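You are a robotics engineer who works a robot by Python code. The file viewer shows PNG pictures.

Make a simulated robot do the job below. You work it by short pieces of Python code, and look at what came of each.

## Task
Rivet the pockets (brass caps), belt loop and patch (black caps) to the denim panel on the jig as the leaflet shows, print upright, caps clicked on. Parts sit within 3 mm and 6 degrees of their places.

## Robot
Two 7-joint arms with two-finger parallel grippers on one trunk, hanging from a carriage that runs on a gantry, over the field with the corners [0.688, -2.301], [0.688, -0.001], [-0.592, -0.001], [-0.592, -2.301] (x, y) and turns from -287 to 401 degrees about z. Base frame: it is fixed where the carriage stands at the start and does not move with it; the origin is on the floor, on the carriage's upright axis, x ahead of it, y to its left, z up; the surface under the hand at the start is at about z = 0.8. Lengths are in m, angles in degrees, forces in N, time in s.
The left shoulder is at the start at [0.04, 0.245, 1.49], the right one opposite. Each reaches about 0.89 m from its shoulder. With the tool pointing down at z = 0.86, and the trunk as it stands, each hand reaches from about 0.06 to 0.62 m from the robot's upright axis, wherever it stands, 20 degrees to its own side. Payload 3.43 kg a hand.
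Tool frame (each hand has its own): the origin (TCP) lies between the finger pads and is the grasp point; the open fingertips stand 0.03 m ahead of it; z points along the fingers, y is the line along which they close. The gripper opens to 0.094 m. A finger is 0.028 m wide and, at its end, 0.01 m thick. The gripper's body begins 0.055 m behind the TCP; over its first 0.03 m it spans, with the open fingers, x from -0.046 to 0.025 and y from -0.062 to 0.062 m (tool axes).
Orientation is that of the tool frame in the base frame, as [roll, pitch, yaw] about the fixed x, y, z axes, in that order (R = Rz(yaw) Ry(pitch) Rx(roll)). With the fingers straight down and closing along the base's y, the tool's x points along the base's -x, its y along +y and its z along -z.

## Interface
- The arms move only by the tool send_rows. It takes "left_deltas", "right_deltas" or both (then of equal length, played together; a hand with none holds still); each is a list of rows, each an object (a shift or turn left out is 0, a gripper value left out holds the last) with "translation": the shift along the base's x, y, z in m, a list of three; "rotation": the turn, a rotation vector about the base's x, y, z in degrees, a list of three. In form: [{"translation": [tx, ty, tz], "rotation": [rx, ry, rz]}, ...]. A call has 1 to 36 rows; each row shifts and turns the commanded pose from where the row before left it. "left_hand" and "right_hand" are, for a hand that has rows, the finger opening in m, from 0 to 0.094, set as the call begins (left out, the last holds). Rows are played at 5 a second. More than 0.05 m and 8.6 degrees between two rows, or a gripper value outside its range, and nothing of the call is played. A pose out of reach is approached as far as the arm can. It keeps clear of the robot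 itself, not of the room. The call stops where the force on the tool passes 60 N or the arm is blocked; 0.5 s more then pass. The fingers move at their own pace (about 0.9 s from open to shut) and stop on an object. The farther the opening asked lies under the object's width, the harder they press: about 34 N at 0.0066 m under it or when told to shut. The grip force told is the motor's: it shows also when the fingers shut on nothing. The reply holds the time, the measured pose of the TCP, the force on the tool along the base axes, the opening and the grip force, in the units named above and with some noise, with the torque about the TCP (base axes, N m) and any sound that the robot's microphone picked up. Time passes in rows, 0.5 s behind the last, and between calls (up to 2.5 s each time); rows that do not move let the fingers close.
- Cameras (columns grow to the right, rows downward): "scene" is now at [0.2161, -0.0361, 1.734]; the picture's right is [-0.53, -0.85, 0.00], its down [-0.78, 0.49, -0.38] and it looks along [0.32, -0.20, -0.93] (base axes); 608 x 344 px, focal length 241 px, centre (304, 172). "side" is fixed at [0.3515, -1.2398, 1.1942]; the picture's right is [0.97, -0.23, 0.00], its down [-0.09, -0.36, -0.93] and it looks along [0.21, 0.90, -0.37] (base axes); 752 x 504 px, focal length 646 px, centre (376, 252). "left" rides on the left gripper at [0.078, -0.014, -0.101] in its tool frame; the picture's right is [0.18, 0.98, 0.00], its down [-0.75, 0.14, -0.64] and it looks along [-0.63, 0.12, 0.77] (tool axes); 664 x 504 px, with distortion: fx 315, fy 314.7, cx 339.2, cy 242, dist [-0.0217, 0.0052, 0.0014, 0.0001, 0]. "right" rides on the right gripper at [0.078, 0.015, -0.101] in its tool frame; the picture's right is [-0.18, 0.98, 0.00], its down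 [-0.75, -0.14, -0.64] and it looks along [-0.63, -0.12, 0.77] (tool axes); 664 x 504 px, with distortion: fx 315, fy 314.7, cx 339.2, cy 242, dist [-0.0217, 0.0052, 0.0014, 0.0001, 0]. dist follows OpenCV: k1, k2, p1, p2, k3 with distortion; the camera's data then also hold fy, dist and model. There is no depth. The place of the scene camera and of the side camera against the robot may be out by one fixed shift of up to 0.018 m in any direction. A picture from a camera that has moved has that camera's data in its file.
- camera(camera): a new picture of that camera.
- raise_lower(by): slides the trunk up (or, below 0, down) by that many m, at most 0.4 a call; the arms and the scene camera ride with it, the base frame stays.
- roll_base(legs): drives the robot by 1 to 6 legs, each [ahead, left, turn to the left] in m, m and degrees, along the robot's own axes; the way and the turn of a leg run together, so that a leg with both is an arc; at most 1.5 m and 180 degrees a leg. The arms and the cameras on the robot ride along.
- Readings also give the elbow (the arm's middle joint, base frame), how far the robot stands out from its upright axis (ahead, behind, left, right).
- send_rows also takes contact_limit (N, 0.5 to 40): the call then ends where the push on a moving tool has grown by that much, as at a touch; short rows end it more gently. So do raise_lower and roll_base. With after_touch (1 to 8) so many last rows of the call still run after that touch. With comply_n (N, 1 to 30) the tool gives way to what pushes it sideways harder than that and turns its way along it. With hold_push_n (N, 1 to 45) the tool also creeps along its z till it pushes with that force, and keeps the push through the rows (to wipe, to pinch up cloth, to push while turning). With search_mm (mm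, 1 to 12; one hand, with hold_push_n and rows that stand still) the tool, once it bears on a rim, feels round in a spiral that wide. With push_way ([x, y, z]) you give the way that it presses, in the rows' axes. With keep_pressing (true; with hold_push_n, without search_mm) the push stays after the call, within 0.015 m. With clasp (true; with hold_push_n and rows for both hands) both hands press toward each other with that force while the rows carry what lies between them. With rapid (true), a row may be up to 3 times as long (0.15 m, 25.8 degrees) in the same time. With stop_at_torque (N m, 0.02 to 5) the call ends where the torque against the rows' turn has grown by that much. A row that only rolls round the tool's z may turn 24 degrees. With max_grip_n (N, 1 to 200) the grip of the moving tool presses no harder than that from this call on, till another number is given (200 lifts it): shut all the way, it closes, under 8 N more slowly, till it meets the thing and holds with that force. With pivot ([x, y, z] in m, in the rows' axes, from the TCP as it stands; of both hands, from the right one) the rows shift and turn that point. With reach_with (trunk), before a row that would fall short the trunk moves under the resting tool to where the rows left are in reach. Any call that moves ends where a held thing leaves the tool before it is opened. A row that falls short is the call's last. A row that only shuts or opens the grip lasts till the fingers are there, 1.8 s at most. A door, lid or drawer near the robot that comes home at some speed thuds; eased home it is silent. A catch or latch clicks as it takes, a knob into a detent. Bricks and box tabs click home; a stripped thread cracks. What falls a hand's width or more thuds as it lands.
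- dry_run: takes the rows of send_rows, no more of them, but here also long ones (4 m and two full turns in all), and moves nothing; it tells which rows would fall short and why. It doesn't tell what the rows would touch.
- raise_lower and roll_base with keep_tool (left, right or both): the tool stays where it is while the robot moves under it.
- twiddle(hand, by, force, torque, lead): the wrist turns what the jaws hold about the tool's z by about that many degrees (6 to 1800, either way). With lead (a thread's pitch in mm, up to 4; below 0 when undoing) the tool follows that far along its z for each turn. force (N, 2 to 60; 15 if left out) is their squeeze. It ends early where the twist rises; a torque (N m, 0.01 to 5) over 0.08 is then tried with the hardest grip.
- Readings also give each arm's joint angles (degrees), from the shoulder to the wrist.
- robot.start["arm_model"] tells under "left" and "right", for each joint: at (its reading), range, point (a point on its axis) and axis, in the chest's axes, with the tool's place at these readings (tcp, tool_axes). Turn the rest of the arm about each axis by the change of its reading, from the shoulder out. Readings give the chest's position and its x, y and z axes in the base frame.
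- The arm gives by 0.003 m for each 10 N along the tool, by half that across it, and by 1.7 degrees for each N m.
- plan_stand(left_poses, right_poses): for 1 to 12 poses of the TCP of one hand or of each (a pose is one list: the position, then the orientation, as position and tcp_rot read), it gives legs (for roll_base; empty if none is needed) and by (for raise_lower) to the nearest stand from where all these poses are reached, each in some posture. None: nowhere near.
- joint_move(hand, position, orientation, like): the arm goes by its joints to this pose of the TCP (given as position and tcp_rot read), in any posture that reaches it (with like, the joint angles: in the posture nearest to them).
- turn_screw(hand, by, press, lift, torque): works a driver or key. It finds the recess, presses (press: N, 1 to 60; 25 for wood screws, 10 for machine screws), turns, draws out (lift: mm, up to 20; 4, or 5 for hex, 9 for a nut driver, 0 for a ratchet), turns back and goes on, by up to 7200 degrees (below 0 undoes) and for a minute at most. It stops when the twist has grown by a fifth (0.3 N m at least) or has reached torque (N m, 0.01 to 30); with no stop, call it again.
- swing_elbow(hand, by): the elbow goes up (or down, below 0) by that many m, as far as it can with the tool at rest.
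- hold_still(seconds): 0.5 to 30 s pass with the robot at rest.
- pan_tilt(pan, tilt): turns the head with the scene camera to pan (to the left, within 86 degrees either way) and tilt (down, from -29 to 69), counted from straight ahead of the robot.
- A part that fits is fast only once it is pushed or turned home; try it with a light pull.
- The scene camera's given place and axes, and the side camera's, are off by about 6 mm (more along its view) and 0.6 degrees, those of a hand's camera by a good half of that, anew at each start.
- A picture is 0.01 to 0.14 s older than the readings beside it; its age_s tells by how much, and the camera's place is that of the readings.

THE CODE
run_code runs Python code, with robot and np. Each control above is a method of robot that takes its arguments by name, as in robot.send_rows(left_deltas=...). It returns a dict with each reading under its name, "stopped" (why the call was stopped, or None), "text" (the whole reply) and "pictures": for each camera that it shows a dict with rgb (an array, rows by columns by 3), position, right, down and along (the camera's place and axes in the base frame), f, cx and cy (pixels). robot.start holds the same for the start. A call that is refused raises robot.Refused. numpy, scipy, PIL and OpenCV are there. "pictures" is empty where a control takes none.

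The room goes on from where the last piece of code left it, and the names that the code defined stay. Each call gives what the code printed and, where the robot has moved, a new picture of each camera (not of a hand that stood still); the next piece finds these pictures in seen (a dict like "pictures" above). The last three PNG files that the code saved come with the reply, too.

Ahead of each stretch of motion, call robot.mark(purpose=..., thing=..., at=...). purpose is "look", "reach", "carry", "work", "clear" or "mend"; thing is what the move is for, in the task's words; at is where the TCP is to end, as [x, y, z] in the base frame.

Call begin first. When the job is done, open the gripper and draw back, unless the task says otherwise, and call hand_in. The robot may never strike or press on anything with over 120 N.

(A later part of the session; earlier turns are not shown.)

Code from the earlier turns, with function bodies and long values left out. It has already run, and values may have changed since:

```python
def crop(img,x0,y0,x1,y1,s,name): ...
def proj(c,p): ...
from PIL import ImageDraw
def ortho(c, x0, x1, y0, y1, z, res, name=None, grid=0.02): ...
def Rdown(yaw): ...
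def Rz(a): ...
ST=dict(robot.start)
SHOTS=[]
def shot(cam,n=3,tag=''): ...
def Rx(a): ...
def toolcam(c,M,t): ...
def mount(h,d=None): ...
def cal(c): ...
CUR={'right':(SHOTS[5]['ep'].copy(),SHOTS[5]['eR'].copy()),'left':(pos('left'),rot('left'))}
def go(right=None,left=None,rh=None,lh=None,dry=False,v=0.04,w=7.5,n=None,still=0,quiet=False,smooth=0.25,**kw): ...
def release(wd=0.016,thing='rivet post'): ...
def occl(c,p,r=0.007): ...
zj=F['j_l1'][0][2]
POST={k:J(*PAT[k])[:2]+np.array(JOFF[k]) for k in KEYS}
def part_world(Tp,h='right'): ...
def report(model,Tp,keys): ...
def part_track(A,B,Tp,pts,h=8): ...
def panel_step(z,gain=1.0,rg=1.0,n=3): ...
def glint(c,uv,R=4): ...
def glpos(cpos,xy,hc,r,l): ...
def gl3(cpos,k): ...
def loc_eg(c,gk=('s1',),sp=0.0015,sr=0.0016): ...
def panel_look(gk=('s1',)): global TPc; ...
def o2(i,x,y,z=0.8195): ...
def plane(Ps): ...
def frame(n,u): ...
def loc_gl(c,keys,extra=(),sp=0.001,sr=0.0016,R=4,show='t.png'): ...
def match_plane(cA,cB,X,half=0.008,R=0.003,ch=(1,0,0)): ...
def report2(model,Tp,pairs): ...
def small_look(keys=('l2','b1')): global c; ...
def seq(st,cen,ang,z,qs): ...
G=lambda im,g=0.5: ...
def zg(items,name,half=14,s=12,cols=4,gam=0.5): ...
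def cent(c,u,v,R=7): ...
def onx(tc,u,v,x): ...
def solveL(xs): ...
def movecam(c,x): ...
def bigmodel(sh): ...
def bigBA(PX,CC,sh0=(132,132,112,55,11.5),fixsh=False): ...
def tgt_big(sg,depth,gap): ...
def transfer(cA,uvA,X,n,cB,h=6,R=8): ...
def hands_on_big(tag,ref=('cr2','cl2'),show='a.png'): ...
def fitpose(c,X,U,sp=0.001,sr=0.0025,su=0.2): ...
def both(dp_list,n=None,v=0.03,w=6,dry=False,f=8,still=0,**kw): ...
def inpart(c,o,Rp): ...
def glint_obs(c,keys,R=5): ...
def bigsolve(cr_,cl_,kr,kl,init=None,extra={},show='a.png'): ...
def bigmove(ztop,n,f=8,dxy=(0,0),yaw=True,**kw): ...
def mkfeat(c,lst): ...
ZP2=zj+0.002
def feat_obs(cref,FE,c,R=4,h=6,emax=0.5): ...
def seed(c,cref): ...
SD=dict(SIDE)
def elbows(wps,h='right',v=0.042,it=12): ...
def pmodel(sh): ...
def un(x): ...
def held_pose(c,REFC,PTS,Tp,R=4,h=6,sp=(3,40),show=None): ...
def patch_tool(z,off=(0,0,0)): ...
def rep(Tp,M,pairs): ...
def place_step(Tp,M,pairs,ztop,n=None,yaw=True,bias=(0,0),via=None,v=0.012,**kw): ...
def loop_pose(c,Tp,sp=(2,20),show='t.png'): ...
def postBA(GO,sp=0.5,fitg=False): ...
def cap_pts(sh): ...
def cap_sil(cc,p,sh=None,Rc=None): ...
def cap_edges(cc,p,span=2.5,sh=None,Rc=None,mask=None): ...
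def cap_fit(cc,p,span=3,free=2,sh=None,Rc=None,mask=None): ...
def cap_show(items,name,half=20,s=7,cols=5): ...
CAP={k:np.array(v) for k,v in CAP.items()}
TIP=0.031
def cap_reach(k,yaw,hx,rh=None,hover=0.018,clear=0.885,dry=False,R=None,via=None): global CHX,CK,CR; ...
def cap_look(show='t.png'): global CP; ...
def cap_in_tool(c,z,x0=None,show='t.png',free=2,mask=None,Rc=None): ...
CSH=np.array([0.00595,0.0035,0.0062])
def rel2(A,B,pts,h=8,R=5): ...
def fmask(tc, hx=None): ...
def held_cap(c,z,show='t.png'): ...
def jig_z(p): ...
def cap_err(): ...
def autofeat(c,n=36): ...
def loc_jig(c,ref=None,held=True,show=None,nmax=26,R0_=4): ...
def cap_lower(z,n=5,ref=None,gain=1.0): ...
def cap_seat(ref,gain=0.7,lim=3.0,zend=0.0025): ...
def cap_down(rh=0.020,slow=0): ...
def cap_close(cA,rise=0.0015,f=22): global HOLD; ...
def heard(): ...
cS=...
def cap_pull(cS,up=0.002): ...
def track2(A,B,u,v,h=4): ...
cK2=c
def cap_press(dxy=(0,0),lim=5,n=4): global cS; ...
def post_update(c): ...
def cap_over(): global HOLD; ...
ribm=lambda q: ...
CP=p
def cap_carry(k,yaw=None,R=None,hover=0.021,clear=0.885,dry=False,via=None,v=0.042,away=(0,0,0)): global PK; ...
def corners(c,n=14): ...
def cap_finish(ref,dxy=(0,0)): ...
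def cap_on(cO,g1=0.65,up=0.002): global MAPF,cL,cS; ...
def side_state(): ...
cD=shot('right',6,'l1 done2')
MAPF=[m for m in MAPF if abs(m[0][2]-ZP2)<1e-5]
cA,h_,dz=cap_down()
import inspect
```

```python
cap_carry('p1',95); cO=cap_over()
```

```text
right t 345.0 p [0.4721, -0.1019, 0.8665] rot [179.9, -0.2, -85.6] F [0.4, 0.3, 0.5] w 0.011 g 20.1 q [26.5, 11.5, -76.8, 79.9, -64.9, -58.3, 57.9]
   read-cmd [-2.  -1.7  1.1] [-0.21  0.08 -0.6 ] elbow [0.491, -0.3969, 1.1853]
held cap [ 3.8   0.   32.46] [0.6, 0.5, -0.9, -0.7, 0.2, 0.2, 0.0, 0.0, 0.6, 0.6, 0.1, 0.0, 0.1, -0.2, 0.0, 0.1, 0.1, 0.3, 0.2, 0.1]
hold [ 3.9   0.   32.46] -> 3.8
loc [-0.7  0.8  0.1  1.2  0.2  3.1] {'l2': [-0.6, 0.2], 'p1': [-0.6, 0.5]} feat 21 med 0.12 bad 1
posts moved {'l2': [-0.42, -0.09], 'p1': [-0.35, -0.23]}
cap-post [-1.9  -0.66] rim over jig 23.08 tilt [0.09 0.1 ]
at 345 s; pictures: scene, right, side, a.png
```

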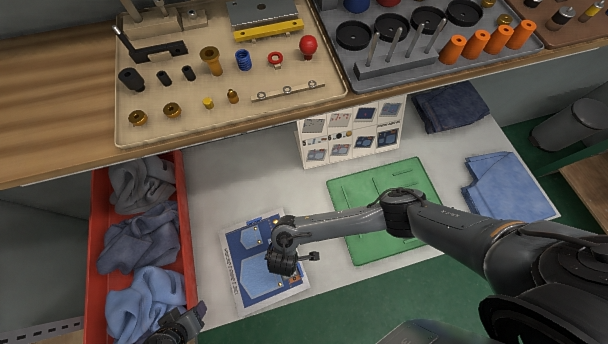

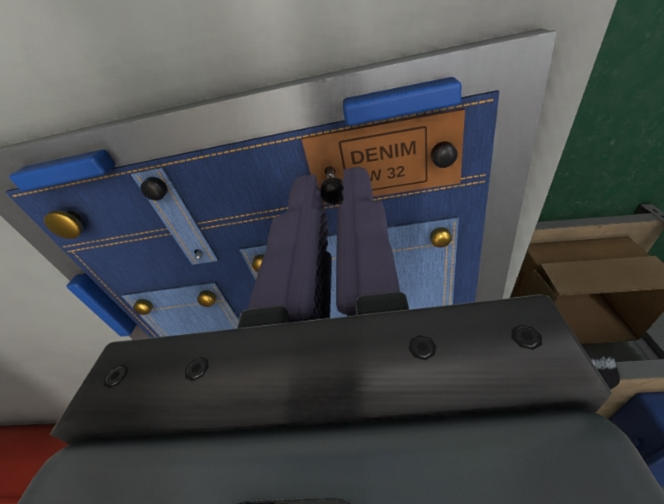

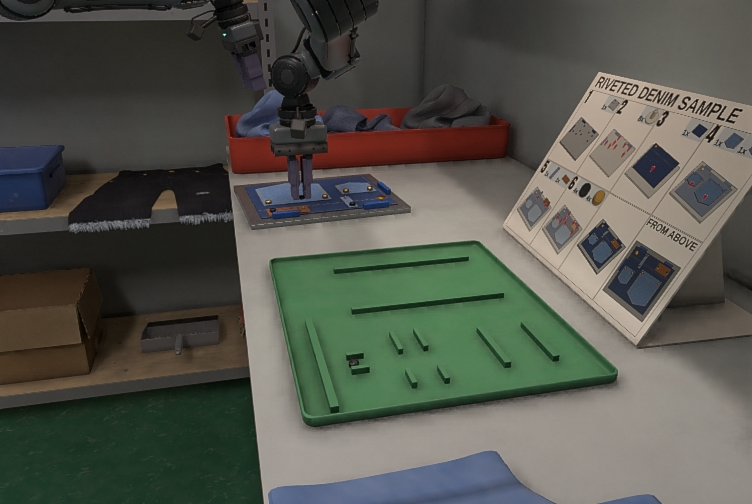

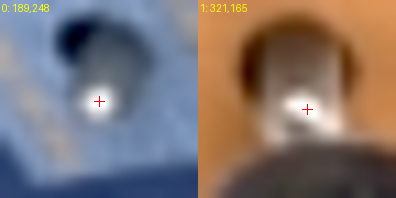

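```python
ok=cap_on(cO,g1=0.6,up=0.0014); print(ok)
```

```text
cap-post [-1.9  -0.66] rim over jig 23.08 tilt [0.09 0.1 ]
right t 346.2 p [0.4734, -0.0997, 0.8556] rot [179.9, -0.2, -85.6] F [0.3, 0.4, -0.4] w 0.011 g 20.1 q [26.8, 11.2, -78.3, 77.6, -61.4, -57.1, 55.2]
   read-cmd [ 0.4  1.  -0.4] [-0.11 -0.01 -0.17] elbow [0.4884, -0.3968, 1.1904]
loc [-0.5  0.2 -0.2  1.2  0.8  2.6] {'l2': [0.2, 0.0]} feat 26 med 0.12 bad 2
cap-post [-0.2   0.37] rim over jig 11.44 tilt [0.09 0.13]
cap-post [-0.2   0.37] rim over jig 11.44 tilt [0.09 0.13]
cap-post [-0.2   0.37] rim over jig 11.44 tilt [0.09 0.13]
right t 348.5 p [0.4739, -0.1006, 0.8477] rot [179.9, -0.1, -85.6] F [-0.1, 1.1, 0.6] w 0.011 g 20.2 q [26.9, 10.9, -79.2, 76.2, -59.0, -56.2, 53.5]
STOPPED stopped in row 9 (right hand): the force on the tool changed by as much as was asked; the commanded pose now lies on the row's line, as far along as the tool got
  > heard: snap
10 rows [0.03, 0.0, 0.01]
loc [-0.4  1.1 -1.2  1.7  0.4  2.1] {'l2': [0.2, -0.2]} feat 26 med 0.17 bad 2
cap-post [-0.04  0.88] rim over jig 3.48 tilt [0.09 0.04]
held cap [ 3.78  0.   32.46] [0.7, 0.6, -0.9, -0.8, 0.8, -0.6, -0.4, -0.5, -0.8, -0.7, 0.0, -0.2, -0.2, -0.2, -0.2, -0.1, 0.0, -0.1, 0.0, 0.1]
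[ 3.78  0.   32.46]
['heard: snap']
F [0.4, -0.07, -0.84] [0.1, 0.6, -0.8] None []
hand rose (readings) 0.6 | cap against the denim [ 0.04 -0.04  0.74] tilt [0.31 0.11 0.06] n 14
side px {'corner p': [0.02, -0.76], 'corner button': [-0.14, -0.51], 'button': [0.04, -0.56], 'jig': [-0.0, 0.01]}
True
at 349 s; pictures: scene, right, side, t.png
```

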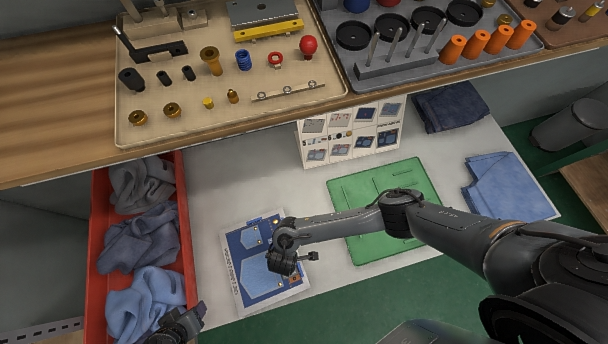

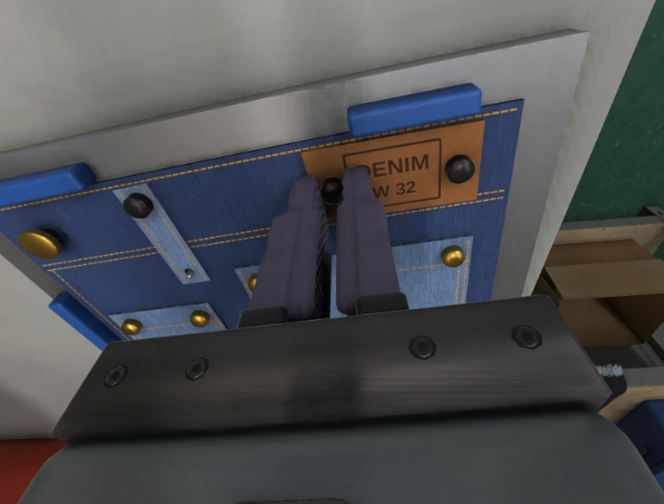

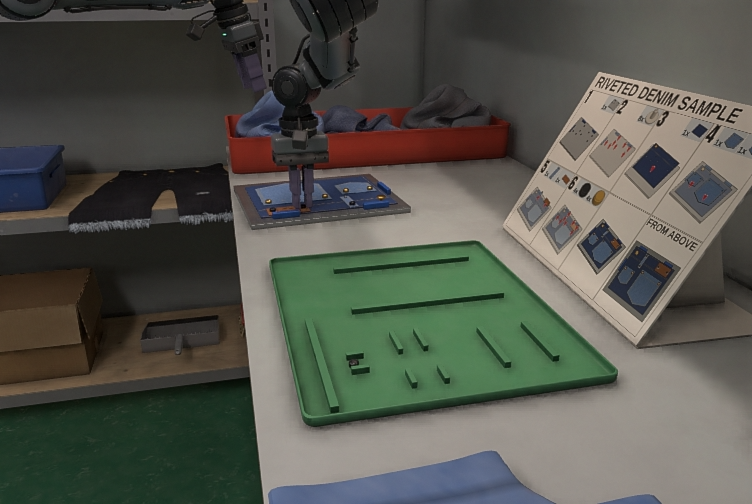

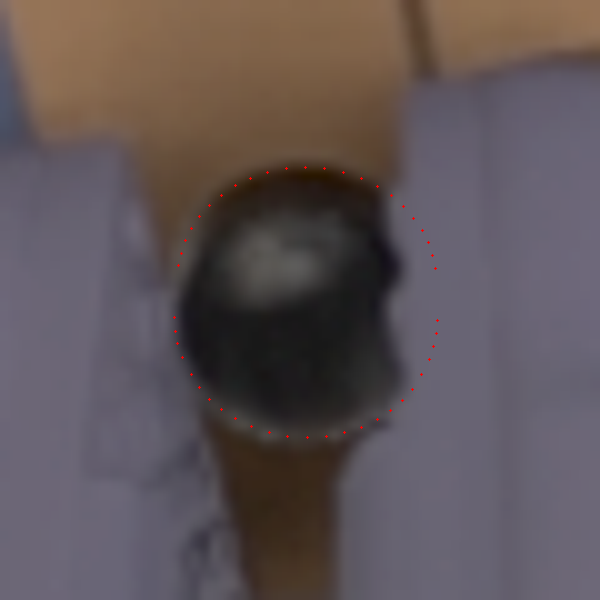

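```python
cD=cap_finish(cS,(0,0)); post_update(cD); print(side_state())
```

```text
F [-0.4, 0.4, 1.7] stopped in row 5 (right hand): the force on the tool changed by as much as was asked; the commanded pose now lies on the row's line, as far along as the tool got []
open 0.02 None
loc [-1.   0.3 -0.4  0.7  0.2  1.8] {'l2': [0.2, -0.1]} feat 26 med 0.15 bad 3
panel against start {'corner p': [0.71, -0.08], 'corner button': [0.71, 0.07], 'button': [0.65, -0.18], 'jig': [0.04, 0.02]}
cap on post [0.09 0.83] 0.25
posts moved {'l2': [0.18, 0.07]}
panel against start {'corner p': [0.7, -0.08], 'corner button': [0.72, 0.07], 'button': [0.64, -0.18], 'jig': [0.04, 0.02]}
None
at 352 s; pictures: scene, right, side
```

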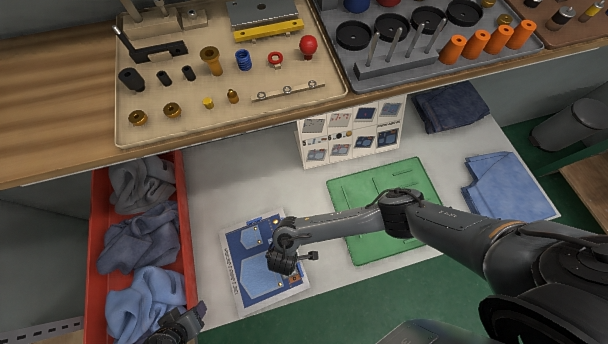

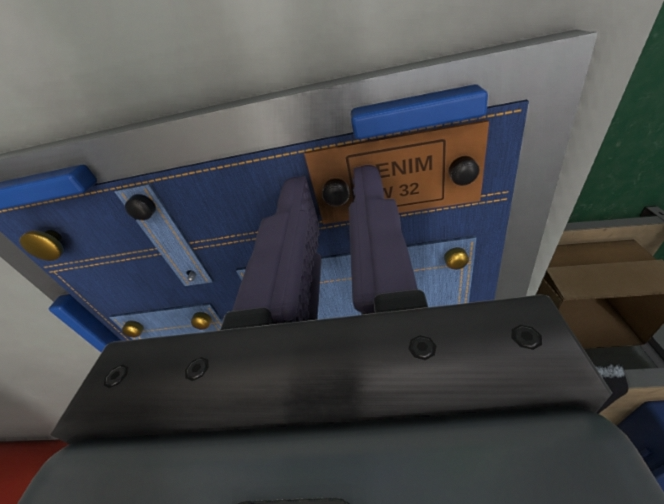

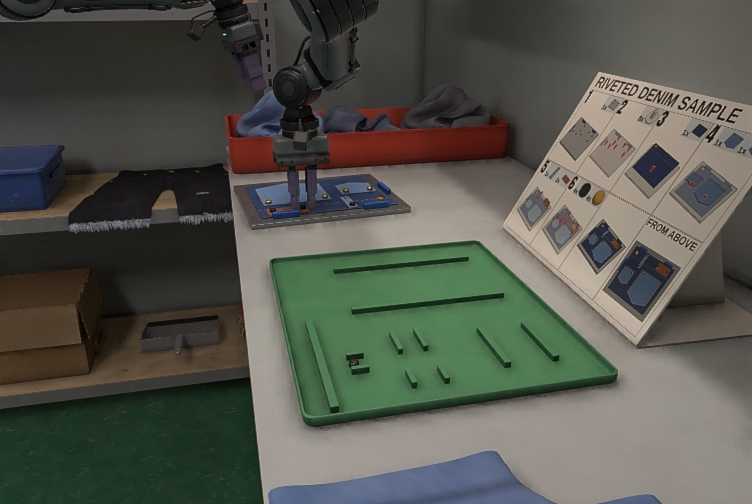

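```python
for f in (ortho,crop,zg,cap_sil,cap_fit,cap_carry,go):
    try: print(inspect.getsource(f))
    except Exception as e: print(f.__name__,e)
print(CSH, CAP)
print(type(cK2), cK2.keys())
from PIL import Image
Image.fromarray(cK2['rgb']).save('a.png')
s=shot('side',12,'k2')
im=Image.fromarray(s['rgb'][335:395,325:405]).resize((960,720),Image.BICUBIC); im.save('b.png')
```

```text
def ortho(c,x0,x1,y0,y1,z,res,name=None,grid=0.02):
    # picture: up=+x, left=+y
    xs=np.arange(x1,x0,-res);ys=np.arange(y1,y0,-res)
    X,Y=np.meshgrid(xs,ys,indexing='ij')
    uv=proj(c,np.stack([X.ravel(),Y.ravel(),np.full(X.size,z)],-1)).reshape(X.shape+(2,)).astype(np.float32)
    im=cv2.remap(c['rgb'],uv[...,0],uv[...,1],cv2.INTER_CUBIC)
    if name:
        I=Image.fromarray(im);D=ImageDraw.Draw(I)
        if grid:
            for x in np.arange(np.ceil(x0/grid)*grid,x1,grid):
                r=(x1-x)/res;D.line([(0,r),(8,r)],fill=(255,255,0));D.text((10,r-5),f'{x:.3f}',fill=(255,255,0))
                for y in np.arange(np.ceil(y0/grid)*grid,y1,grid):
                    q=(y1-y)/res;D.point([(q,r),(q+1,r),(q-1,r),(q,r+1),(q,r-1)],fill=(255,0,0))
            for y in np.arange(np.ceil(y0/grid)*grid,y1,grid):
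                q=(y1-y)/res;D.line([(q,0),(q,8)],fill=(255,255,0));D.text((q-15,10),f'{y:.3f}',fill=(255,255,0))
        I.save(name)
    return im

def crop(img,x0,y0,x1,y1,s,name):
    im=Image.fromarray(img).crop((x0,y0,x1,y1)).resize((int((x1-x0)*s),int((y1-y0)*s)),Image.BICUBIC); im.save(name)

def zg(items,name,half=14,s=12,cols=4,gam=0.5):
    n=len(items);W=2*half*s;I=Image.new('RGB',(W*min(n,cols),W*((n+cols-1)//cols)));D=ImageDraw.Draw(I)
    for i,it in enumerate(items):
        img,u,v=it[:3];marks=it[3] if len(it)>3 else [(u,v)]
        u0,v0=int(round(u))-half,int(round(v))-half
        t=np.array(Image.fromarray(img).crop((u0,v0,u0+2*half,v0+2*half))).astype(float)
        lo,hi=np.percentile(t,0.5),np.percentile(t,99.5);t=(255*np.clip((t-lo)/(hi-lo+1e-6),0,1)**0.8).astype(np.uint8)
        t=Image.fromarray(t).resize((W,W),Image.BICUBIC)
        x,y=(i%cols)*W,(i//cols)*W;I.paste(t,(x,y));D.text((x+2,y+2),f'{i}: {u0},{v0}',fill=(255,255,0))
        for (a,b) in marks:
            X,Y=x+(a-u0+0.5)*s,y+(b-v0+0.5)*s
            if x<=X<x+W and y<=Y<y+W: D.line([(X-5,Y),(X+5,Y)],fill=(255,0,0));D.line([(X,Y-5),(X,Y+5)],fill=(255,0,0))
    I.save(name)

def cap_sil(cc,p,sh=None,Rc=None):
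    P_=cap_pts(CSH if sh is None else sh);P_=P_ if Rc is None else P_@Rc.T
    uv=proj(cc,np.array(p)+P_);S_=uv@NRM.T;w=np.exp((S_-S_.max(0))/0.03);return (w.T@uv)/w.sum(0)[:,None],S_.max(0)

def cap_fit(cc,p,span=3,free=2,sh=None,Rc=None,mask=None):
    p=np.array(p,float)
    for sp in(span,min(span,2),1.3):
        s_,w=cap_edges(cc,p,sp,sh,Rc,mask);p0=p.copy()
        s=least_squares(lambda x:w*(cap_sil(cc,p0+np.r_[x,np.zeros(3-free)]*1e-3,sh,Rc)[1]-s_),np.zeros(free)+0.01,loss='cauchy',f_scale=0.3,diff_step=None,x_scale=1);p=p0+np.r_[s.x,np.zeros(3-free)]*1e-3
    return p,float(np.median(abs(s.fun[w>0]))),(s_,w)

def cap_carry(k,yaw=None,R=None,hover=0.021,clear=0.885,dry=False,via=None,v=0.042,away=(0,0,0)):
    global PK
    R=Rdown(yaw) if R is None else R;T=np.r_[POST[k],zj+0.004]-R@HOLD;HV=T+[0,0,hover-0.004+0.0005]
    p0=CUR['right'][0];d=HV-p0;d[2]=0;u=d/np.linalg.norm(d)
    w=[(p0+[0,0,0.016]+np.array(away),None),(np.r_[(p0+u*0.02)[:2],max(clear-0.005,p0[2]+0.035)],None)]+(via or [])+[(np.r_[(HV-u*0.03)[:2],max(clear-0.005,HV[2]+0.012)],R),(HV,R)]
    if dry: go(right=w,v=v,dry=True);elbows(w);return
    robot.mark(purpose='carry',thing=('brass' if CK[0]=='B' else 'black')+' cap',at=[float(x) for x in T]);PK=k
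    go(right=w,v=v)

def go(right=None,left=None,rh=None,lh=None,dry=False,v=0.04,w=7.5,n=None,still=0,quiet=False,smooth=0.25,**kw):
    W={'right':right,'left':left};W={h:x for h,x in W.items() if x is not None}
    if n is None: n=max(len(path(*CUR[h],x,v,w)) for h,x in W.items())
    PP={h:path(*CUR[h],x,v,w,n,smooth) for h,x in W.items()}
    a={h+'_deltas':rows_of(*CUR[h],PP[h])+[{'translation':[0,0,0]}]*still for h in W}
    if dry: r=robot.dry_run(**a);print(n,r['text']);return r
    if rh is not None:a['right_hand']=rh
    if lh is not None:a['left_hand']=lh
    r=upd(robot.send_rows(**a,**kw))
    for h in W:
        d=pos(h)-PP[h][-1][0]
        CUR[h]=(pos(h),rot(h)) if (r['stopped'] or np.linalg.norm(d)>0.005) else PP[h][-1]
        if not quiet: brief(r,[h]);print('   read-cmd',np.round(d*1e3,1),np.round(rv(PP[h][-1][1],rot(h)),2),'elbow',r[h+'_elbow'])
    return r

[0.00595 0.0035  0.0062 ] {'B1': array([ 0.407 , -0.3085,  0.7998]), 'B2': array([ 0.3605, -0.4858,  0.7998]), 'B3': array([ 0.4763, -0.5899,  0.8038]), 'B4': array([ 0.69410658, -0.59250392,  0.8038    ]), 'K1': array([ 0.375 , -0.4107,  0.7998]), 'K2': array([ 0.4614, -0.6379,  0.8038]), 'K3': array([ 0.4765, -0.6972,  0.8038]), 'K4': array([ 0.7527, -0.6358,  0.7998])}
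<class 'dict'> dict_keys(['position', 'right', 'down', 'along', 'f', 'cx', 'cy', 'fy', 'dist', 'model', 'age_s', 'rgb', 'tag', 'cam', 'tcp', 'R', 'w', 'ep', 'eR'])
at 352 s; pictures: a.png, b.png
```

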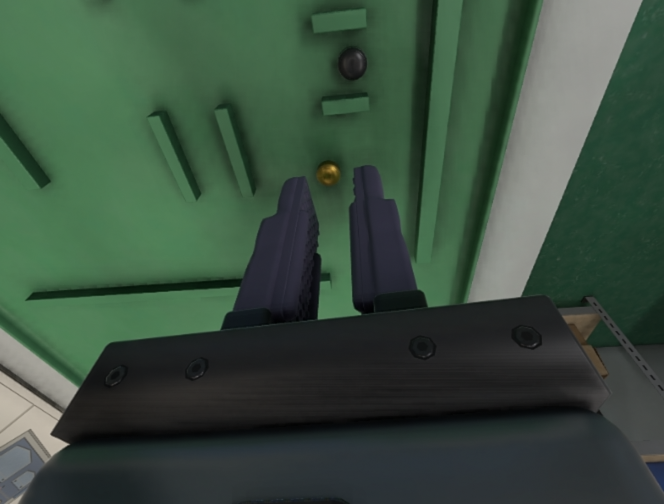

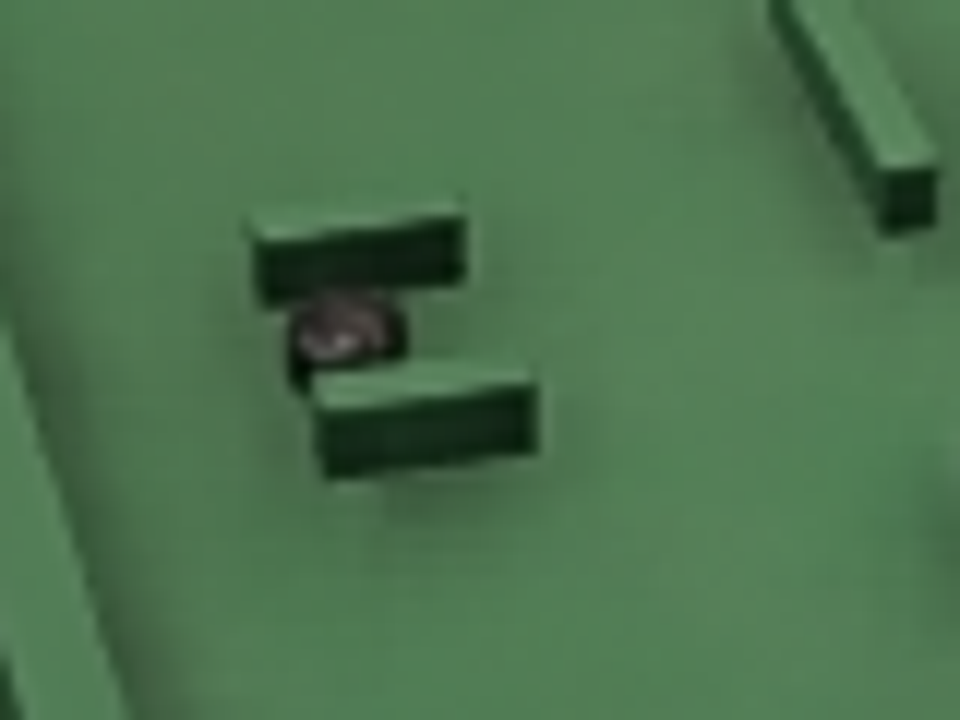

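```python
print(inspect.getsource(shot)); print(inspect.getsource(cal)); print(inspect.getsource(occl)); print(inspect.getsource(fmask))
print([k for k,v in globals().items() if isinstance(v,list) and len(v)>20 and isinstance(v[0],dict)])
cc=cal(cK2)
ortho(cc,0.41,0.53,-0.70,-0.58,0.811,0.00013,'a.png',grid=0.01)
```

```text
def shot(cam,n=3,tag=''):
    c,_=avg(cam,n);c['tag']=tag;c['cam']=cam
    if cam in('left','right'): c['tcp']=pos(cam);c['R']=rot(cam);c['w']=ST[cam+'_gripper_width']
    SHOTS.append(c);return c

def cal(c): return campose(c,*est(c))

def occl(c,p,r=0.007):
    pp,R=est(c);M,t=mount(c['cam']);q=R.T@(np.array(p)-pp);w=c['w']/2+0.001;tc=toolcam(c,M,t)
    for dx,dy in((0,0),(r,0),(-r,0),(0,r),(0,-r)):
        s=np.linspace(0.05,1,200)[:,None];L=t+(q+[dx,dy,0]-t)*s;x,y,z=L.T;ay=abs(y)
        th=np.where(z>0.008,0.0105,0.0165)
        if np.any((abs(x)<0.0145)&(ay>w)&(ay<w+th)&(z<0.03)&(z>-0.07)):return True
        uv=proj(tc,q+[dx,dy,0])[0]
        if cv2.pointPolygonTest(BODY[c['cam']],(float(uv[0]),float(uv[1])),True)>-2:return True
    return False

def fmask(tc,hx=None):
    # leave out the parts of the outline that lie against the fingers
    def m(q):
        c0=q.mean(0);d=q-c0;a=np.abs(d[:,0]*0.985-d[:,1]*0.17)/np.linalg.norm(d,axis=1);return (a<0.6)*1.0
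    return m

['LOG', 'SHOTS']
at 352 s; pictures: a.png
```

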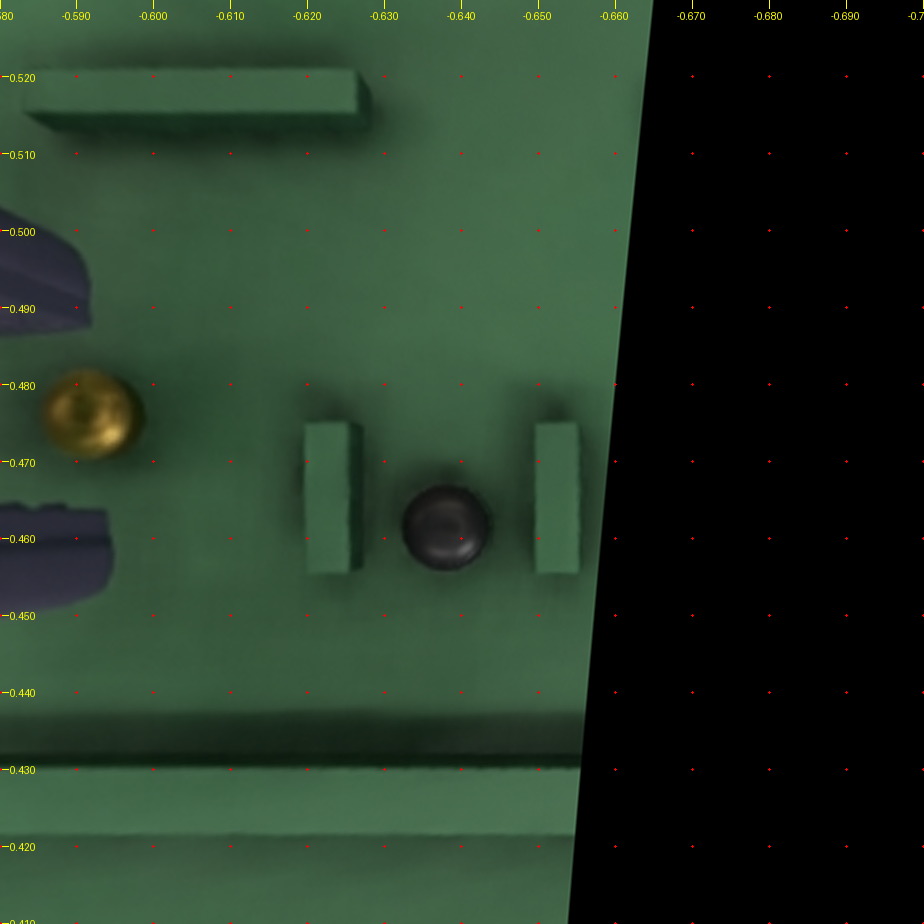

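```python
for i,c in enumerate(SHOTS):
    if c['cam'] in('side','left') or i>len(SHOTS)-40: print(i,c['cam'],c['tag'],np.round(c.get('tcp',[0]),3),c.get('w'))
```

```text
0 left start [ 0.462 -0.02   1.118] 0.094
4 side pre-base [0] None
70 side panel lifted [0] None
78 side panel down [0] None
83 side at small [0] None
86 side small lifted [0] None
91 side before big [0] None
94 left after drive [ 0.437 -0.341  1.04 ] 0.0939
95 side fingers [0] None
97 left big hover [ 0.543 -0.61   0.874] 0.0073
98 side big hover [0] None
100 left big hover [ 0.543 -0.61   0.874] 0.0073
101 side big hover2 [0] None
103 left big down [ 0.548 -0.618  0.845] 0.0073
104 side big down [0] None
106 left big deeper [ 0.546 -0.619  0.844] 0.0073
108 left big clasped [ 0.549 -0.621  0.842] 0.0072
110 left big lifted [ 0.545 -0.62   0.883] 0.0074
111 side big lifted [0] None
113 left big turned [ 0.39  -0.523  0.886] 0.0074
115 left big over jig [ 0.392 -0.032  0.887] 0.0074
117 left big hover jig [ 0.387 -0.01   0.865] 0.0074
119 left big low [ 0.385 -0.008  0.852] 0.0075
121 left big on [ 0.386 -0.01   0.847] 0.0075
123 left big released [ 0.386 -0.008  0.846] 0.0074
124 side big released [0] None
126 left big released [ 0.382 -0.008  0.848] 0.0074
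127 side big released [0] None
128 side patch [0] None
132 side patch gripped [0] None
138 side loop [0] None
147 side caps [0] None
156 side pull [0] None
158 side b2 done [0] None
165 side pre pull [0] None
167 side pull [0] None
169 side done [0] None
177 side pre pull [0] None
179 side pull [0] None
180 side pre pull [0] None
182 side pull [0] None
184 side done [0] None
186 side B4 [0] None
192 side pre pull [0] None
194 side pull [0] None
196 side done [0] None
199 right gripped K1 [ 0.371 -0.41   0.832] 0.0111
200 right over p2 [ 0.413 -0.11   0.865] 0.011
201 right low over p2 [ 0.414 -0.11   0.855] 0.011
202 right seat p2 [ 0.413 -0.109  0.846] 0.011
203 side pre pull [0] None
204 right pull p2 [ 0.415 -0.109  0.85 ] 0.011
205 side pull [0] None
206 right p2 done [ 0.412 -0.108  0.846] 0.0199
207 side done [0] None
208 right over K3 [ 0.477 -0.691  0.851] 0.0199
209 right at K3 [ 0.475 -0.692  0.834] 0.0199
210 right gripped K3 [ 0.475 -0.691  0.836] 0.0111
211 right over l1 [ 0.565 -0.101  0.864] 0.011
212 right low over l1 [ 0.568 -0.102  0.856] 0.011
213 right seat l1 [ 0.568 -0.102  0.848] 0.011
214 side pre pull [0] None
215 right pull l1 [ 0.568 -0.102  0.849] 0.011
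216 side pull [0] None
217 right l1 done [ 0.567 -0.102  0.85 ] 0.0199
218 side done [0] None
219 right mend grip [ 0.568 -0.101  0.85 ] 0.0109
220 side state [0] None
221 right mend press [ 0.568 -0.101  0.849] 0.0109
222 side state [0] None
223 side state [0] None
224 right l1 done2 [ 0.568 -0.101  0.849] 0.0201
225 right over K4 [ 0.759 -0.638  0.849] 0.0201
226 right at K4 [ 0.757 -0.632  0.829] 0.0201
227 right gripped K4 [ 0.757 -0.633  0.832] 0.0111
228 right over p1 [ 0.472 -0.102  0.866] 0.011
229 right low over p1 [ 0.473 -0.1    0.856] 0.011
230 right seat p1 [ 0.474 -0.101  0.848] 0.011
231 side pre pull [0] None
232 right pull p1 [ 0.474 -0.1    0.849] 0.011
233 side pull [0] None
234 right p1 done [ 0.476 -0.1    0.848] 0.02
235 side done [0] None
236 side state [0] None
237 side k2 [0] None
at 352 s; pictures: none, as the robot has not moved
```

```python
def sidezoom(i,P,half=35,s=12):
    c=SHOTS[i];uv=proj(SD,P)[0];u,v=int(uv[0]),int(uv[1])
    return Image.fromarray(G(c['rgb'],0.55) if False else (255*(c['rgb']/255.)**0.55).astype(np.uint8)).crop((u-half,v-half,u+half,v+half)).resize((2*half*s,2*half*s),Image.BICUBIC)
ims=[sidezoom(95,[0.543,-0.65,0.85],60,4),sidezoom(98,[0.543,-0.66,0.85],60,4),sidezoom(101,[0.543,-0.66,0.85],60,4),sidezoom(186,CAP['B4']+[0,0,0.03],60,4),sidezoom(132,[0.6,-0.7,0.83],120,2),sidezoom(111,[0.543,-0.66,0.87],60,4)]
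I=Image.new('RGB',(1440,960))
for i,m in enumerate(ims): I.paste(m,((i%3)*480,(i//3)*480))
I.save('a.png')
I=Image.new('RGB',(1328,1008))
for i,k in enumerate((97,103,110,121)): I.paste(Image.fromarray((255*(SHOTS[k]['rgb']/255.)**0.6).astype(np.uint8)),((i%2)*664,(i//2)*504))
I.save('b.png')
```

```text
at 352 s; pictures: a.png, b.png
```

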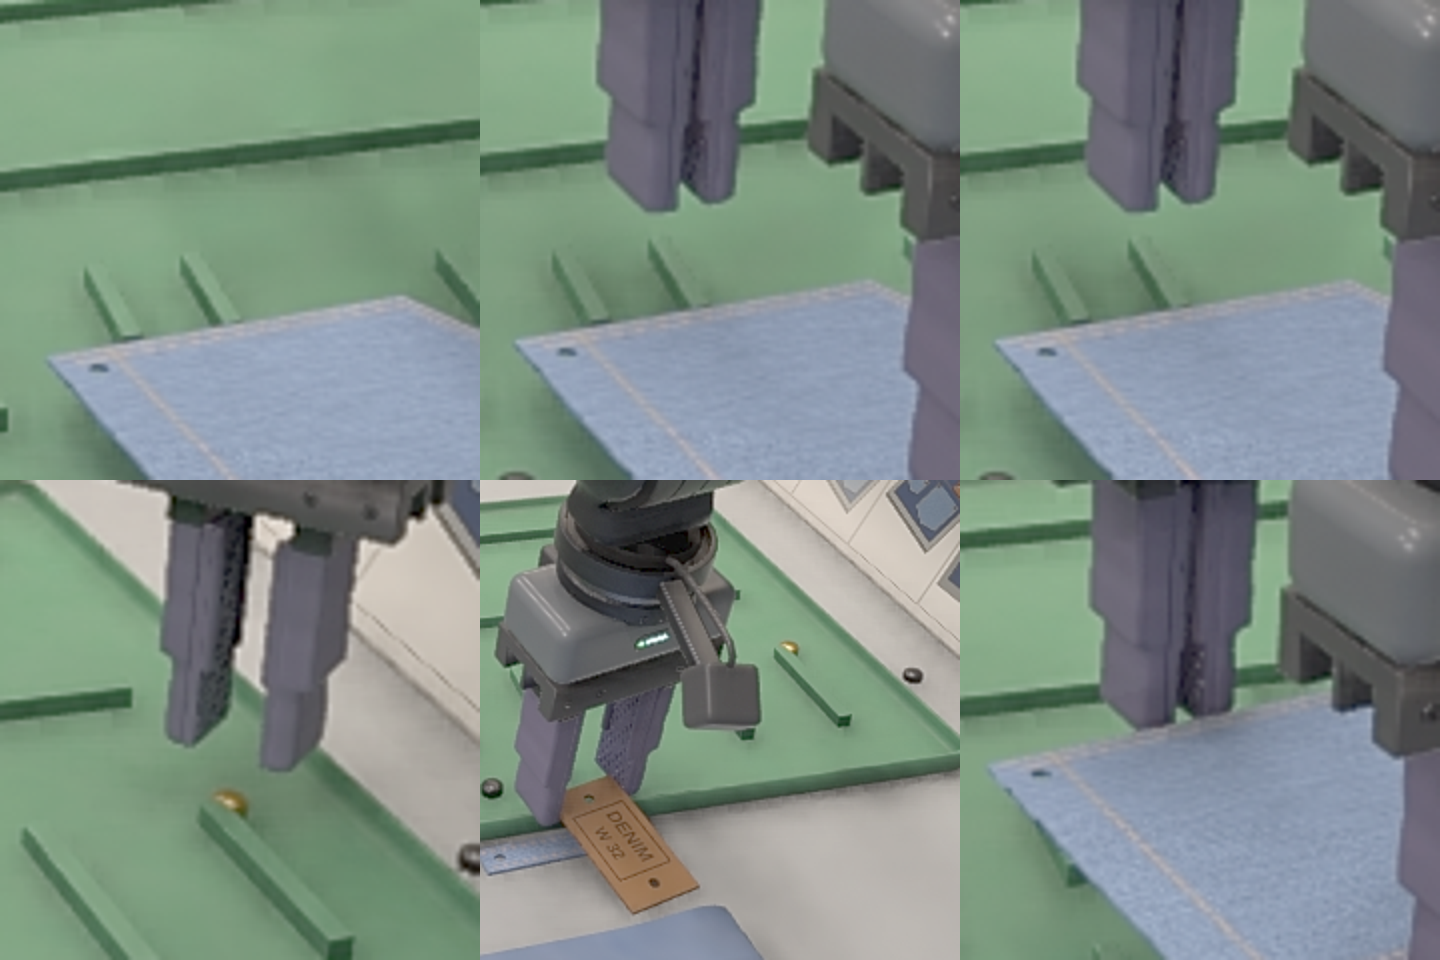

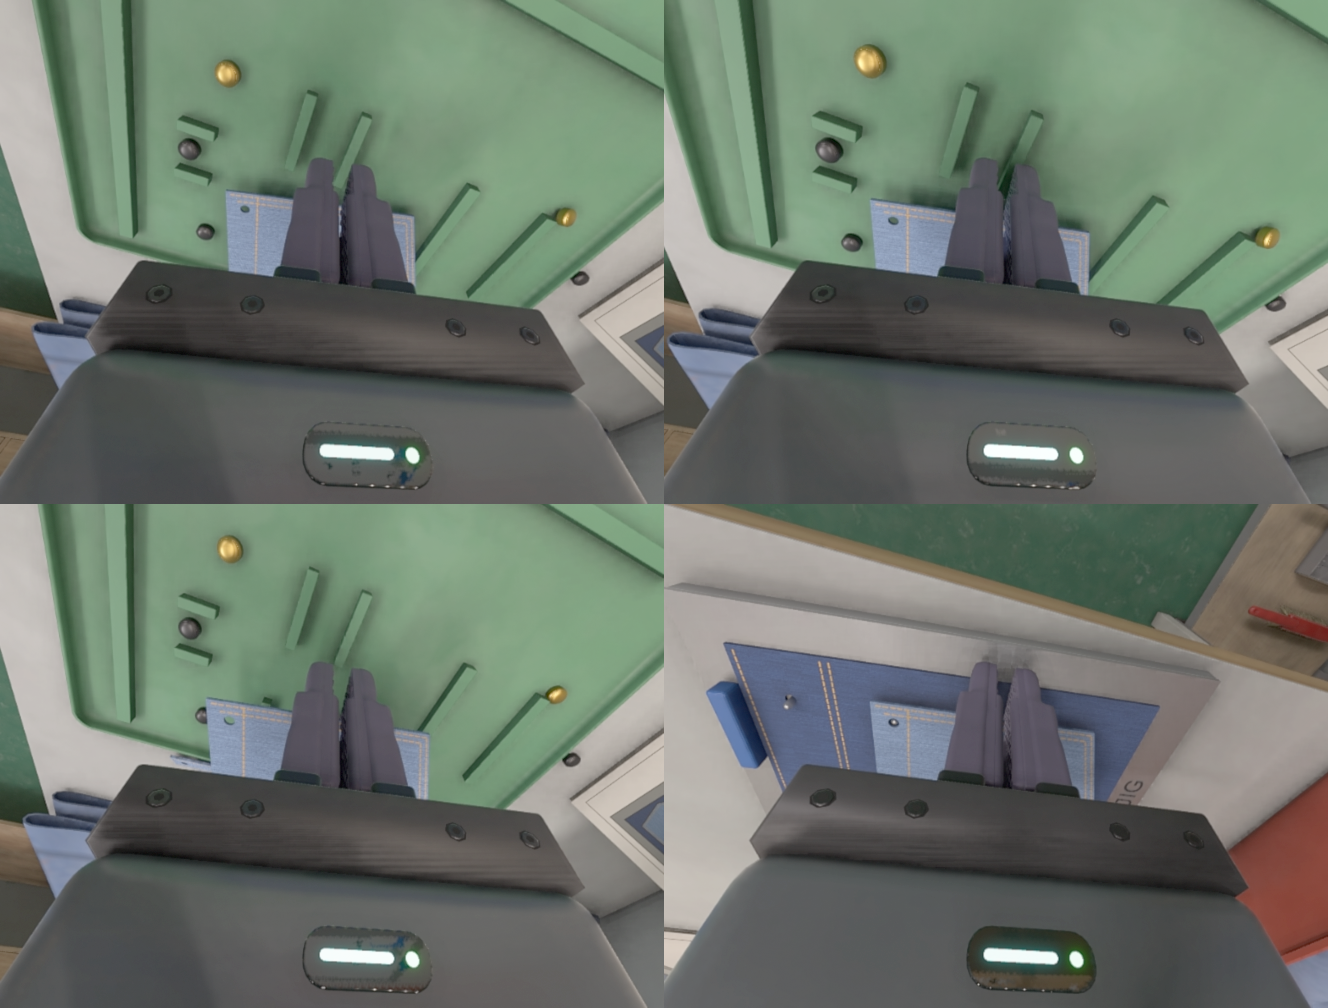

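```python
c=SHOTS[234];tc=toolcam(c,*mount('right'));w=c['w']/2
s=9;u0,v0=270,155
I=Image.fromarray((255*(c['rgb']/255.)**0.6).astype(np.uint8)).crop((u0,v0,u0+130,v0+110)).resize((130*s,110*s),Image.BICUBIC);D=ImageDraw.Draw(I)
for sy in(-1,1):
    for P_ in ([[0.014,sy*w,0.0],[0.014,sy*w,TIP],[-0.014,sy*w,TIP],[-0.014,sy*w,0.0]],[[0.014,sy*w,TIP],[0.014,sy*(w+0.01),TIP],[0.014,sy*(w+0.01),0.01]]):
        uv=proj(tc,np.array(P_));D.line([((a-u0+.5)*s,(b-v0+.5)*s) for a,b in uv],fill=(255,0,0))
I.save('a.png')
TH=27
RT=Rx(-TH)@Rdown(90)
print(np.round(RT,3))
CORN=np.array([-0.014,0,TIP])
def k2T(P,d=0.0026,z0=0.0): return P+np.array([0,d,z0])-RT@CORN
T=k2T(CAP['K2']);print(T)
HV=T+[0,0,0.02];p0=CUR['right'][0];d=HV-p0;d[2]=0;u=d/np.linalg.norm(d)
wK=[(p0+[0,0,0.016],None),(np.r_[(p0+u*0.02)[:2],0.885],None),(np.r_[(HV-u*0.03)[:2],0.875],RT),(HV,RT)]
go(right=wK,v=0.042,dry=True);elbows(wK)
HT=RT.T@(CAP['K2']-T);print('cap in tool',HT)
for yaw in(95,140,185):
    R2=Rz(yaw-90)@RT;T2=np.r_[POST['l2'],zj+0.004]-R2@HT
    w2=wK+[(HV+[0,0,0.03],RT),(T2+[0,0,0.03],R2),(T2,R2)]
    print(yaw);
    try: elbows(w2)
    except Exception as e: print(e)
```

```text
[[-0.    -1.     0.   ]
 [-0.891  0.    -0.454]
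 [ 0.454 -0.    -0.891]]
[ 0.4614     -0.63370039  0.83777707]
17 every row is in reach
max elbow x [ 0.489 -0.398  1.189  0.   ] end [ 0.448 -0.69   1.347  0.   ] [ 14.  70. -87.  98. -36. -50.  34.]
cap in tool [-1.16833830e-02  2.59423217e-18  3.21803753e-02]
95
max elbow x [ 0.604 -0.412  1.29   0.   ] end [ 0.459 -0.233  1.226  0.   ] [ 30. -18. -56.  28. -36. -83.   9.]
140
max elbow x [ 0.601 -0.407  1.285  0.   ] end [ 0.492 -0.225  1.251  0.   ] [  43.  -17. -105.   38.  -66.  -53.   26.]
185
max elbow x [ 0.555 -0.334  1.245  0.   ] end [ 0.544 -0.328  1.237  0.   ] [  44.    2. -110.   70.  -38.  -61.  -27.]
at 352 s; pictures: scene, side, a.png
```

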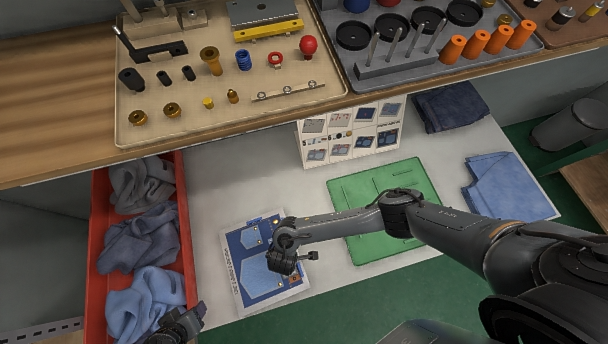

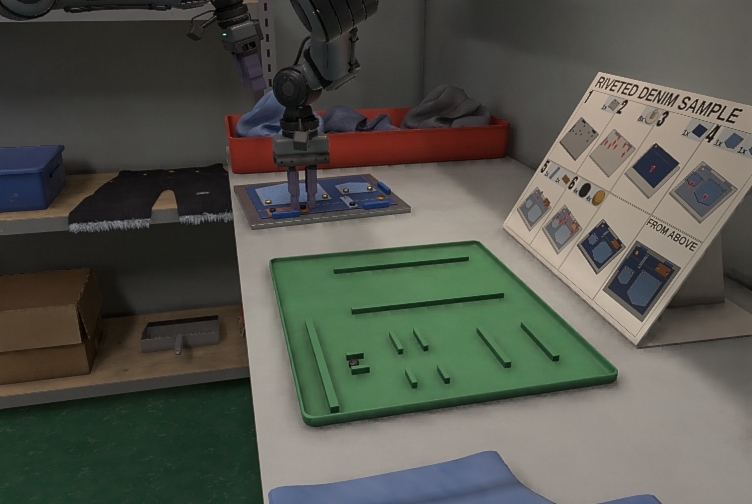

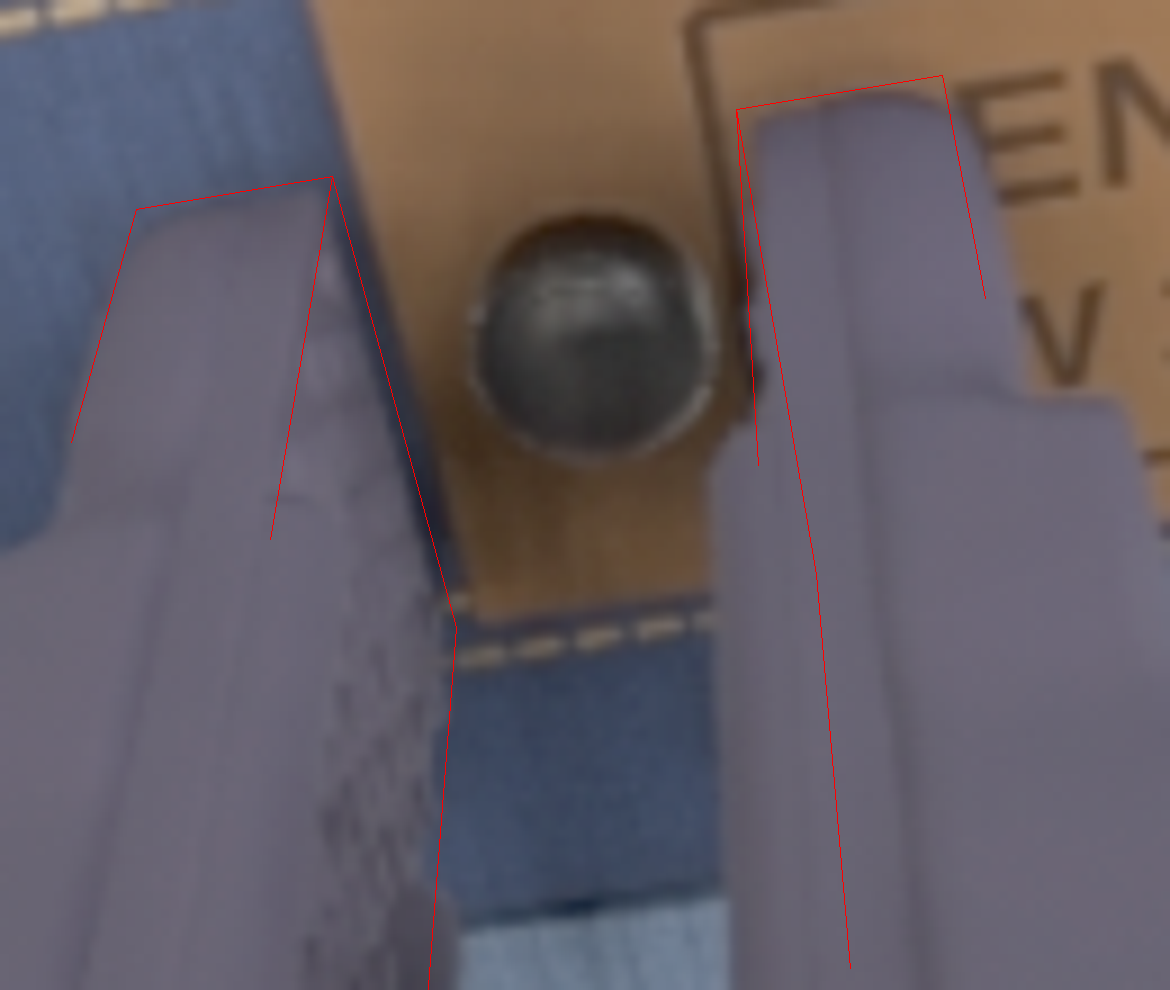

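```python
robot.mark(purpose='reach',thing='black cap',at=[float(x) for x in T])
go(right=wK,v=0.042,rh=0.0235,max_grip_n=200)
CK,CR,CHX='K2',RT,-0.0117
cH=cap_look()
```

```text
right t 355.6 p [0.4611, -0.6338, 0.8577] rot [179.9, -26.9, -89.6] F [-0.4, 0.4, 0.3] w 0.0237 g 0.1 q [12.7, 69.9, -85.3, 97.4, -35.5, -50.4, 33.2]
   read-cmd [-0.3 -0.1 -0.1] [0.1  0.09 0.35] elbow [0.4441, -0.6873, 1.3493]
K2 [ 0.4614 -0.6371  0.8038] vs map [0.  0.8 0. ] fit 0.37 in tool [-2.126e+01 -2.000e-02  4.993e+01]
at 356 s; pictures: scene, right, side, t.png
```

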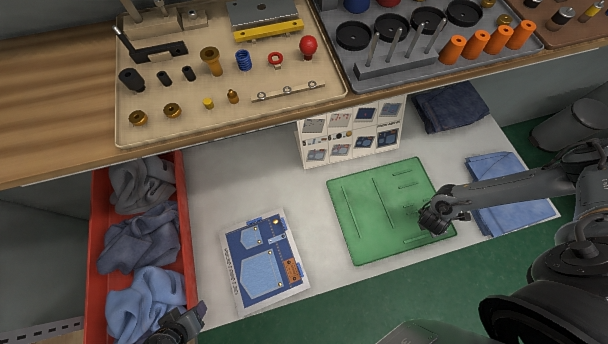

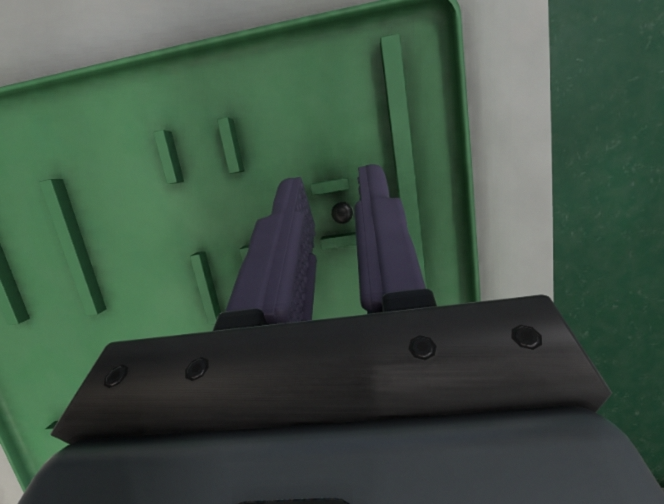

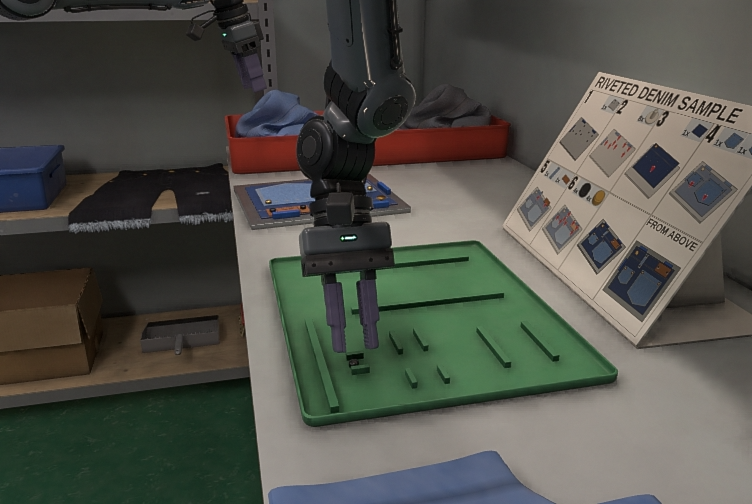

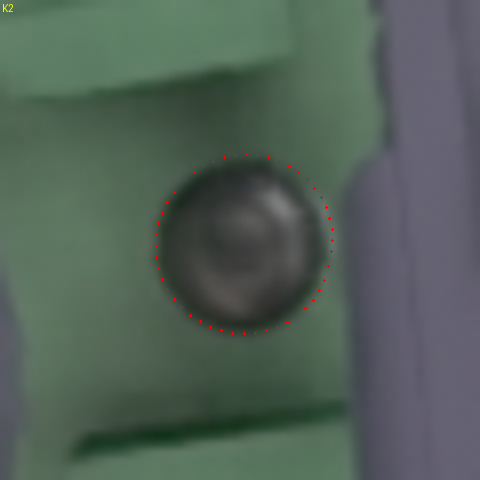

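```python
cc=cal(cH)
for R_ in(0.00595,0.0058,0.0057,0.0056,0.0055):
    sh=np.array([R_,0.0035,0.0062]);p,e,_=cap_fit(cc,CP,span=2,sh=sh);print(R_,np.round(p*1e3,2),round(e,3))
im=ortho(cc,0.435,0.495,-0.668,-0.608,0.811,0.00007,'a.png',grid=0.005)
print(cc['position'])
```

```text
0.00595 [ 461.45 -637.08  803.8 ] 0.365
0.0058 [ 461.64 -637.01  803.8 ] 0.201
0.0057 [ 461.69 -636.97  803.8 ] 0.083
0.0056 [ 461.72 -636.93  803.8 ] 0.098
0.0055 [ 461.72 -636.82  803.8 ] 0.212
[ 0.4456394  -0.65877897  0.97676895]
at 356 s; pictures: a.png
```

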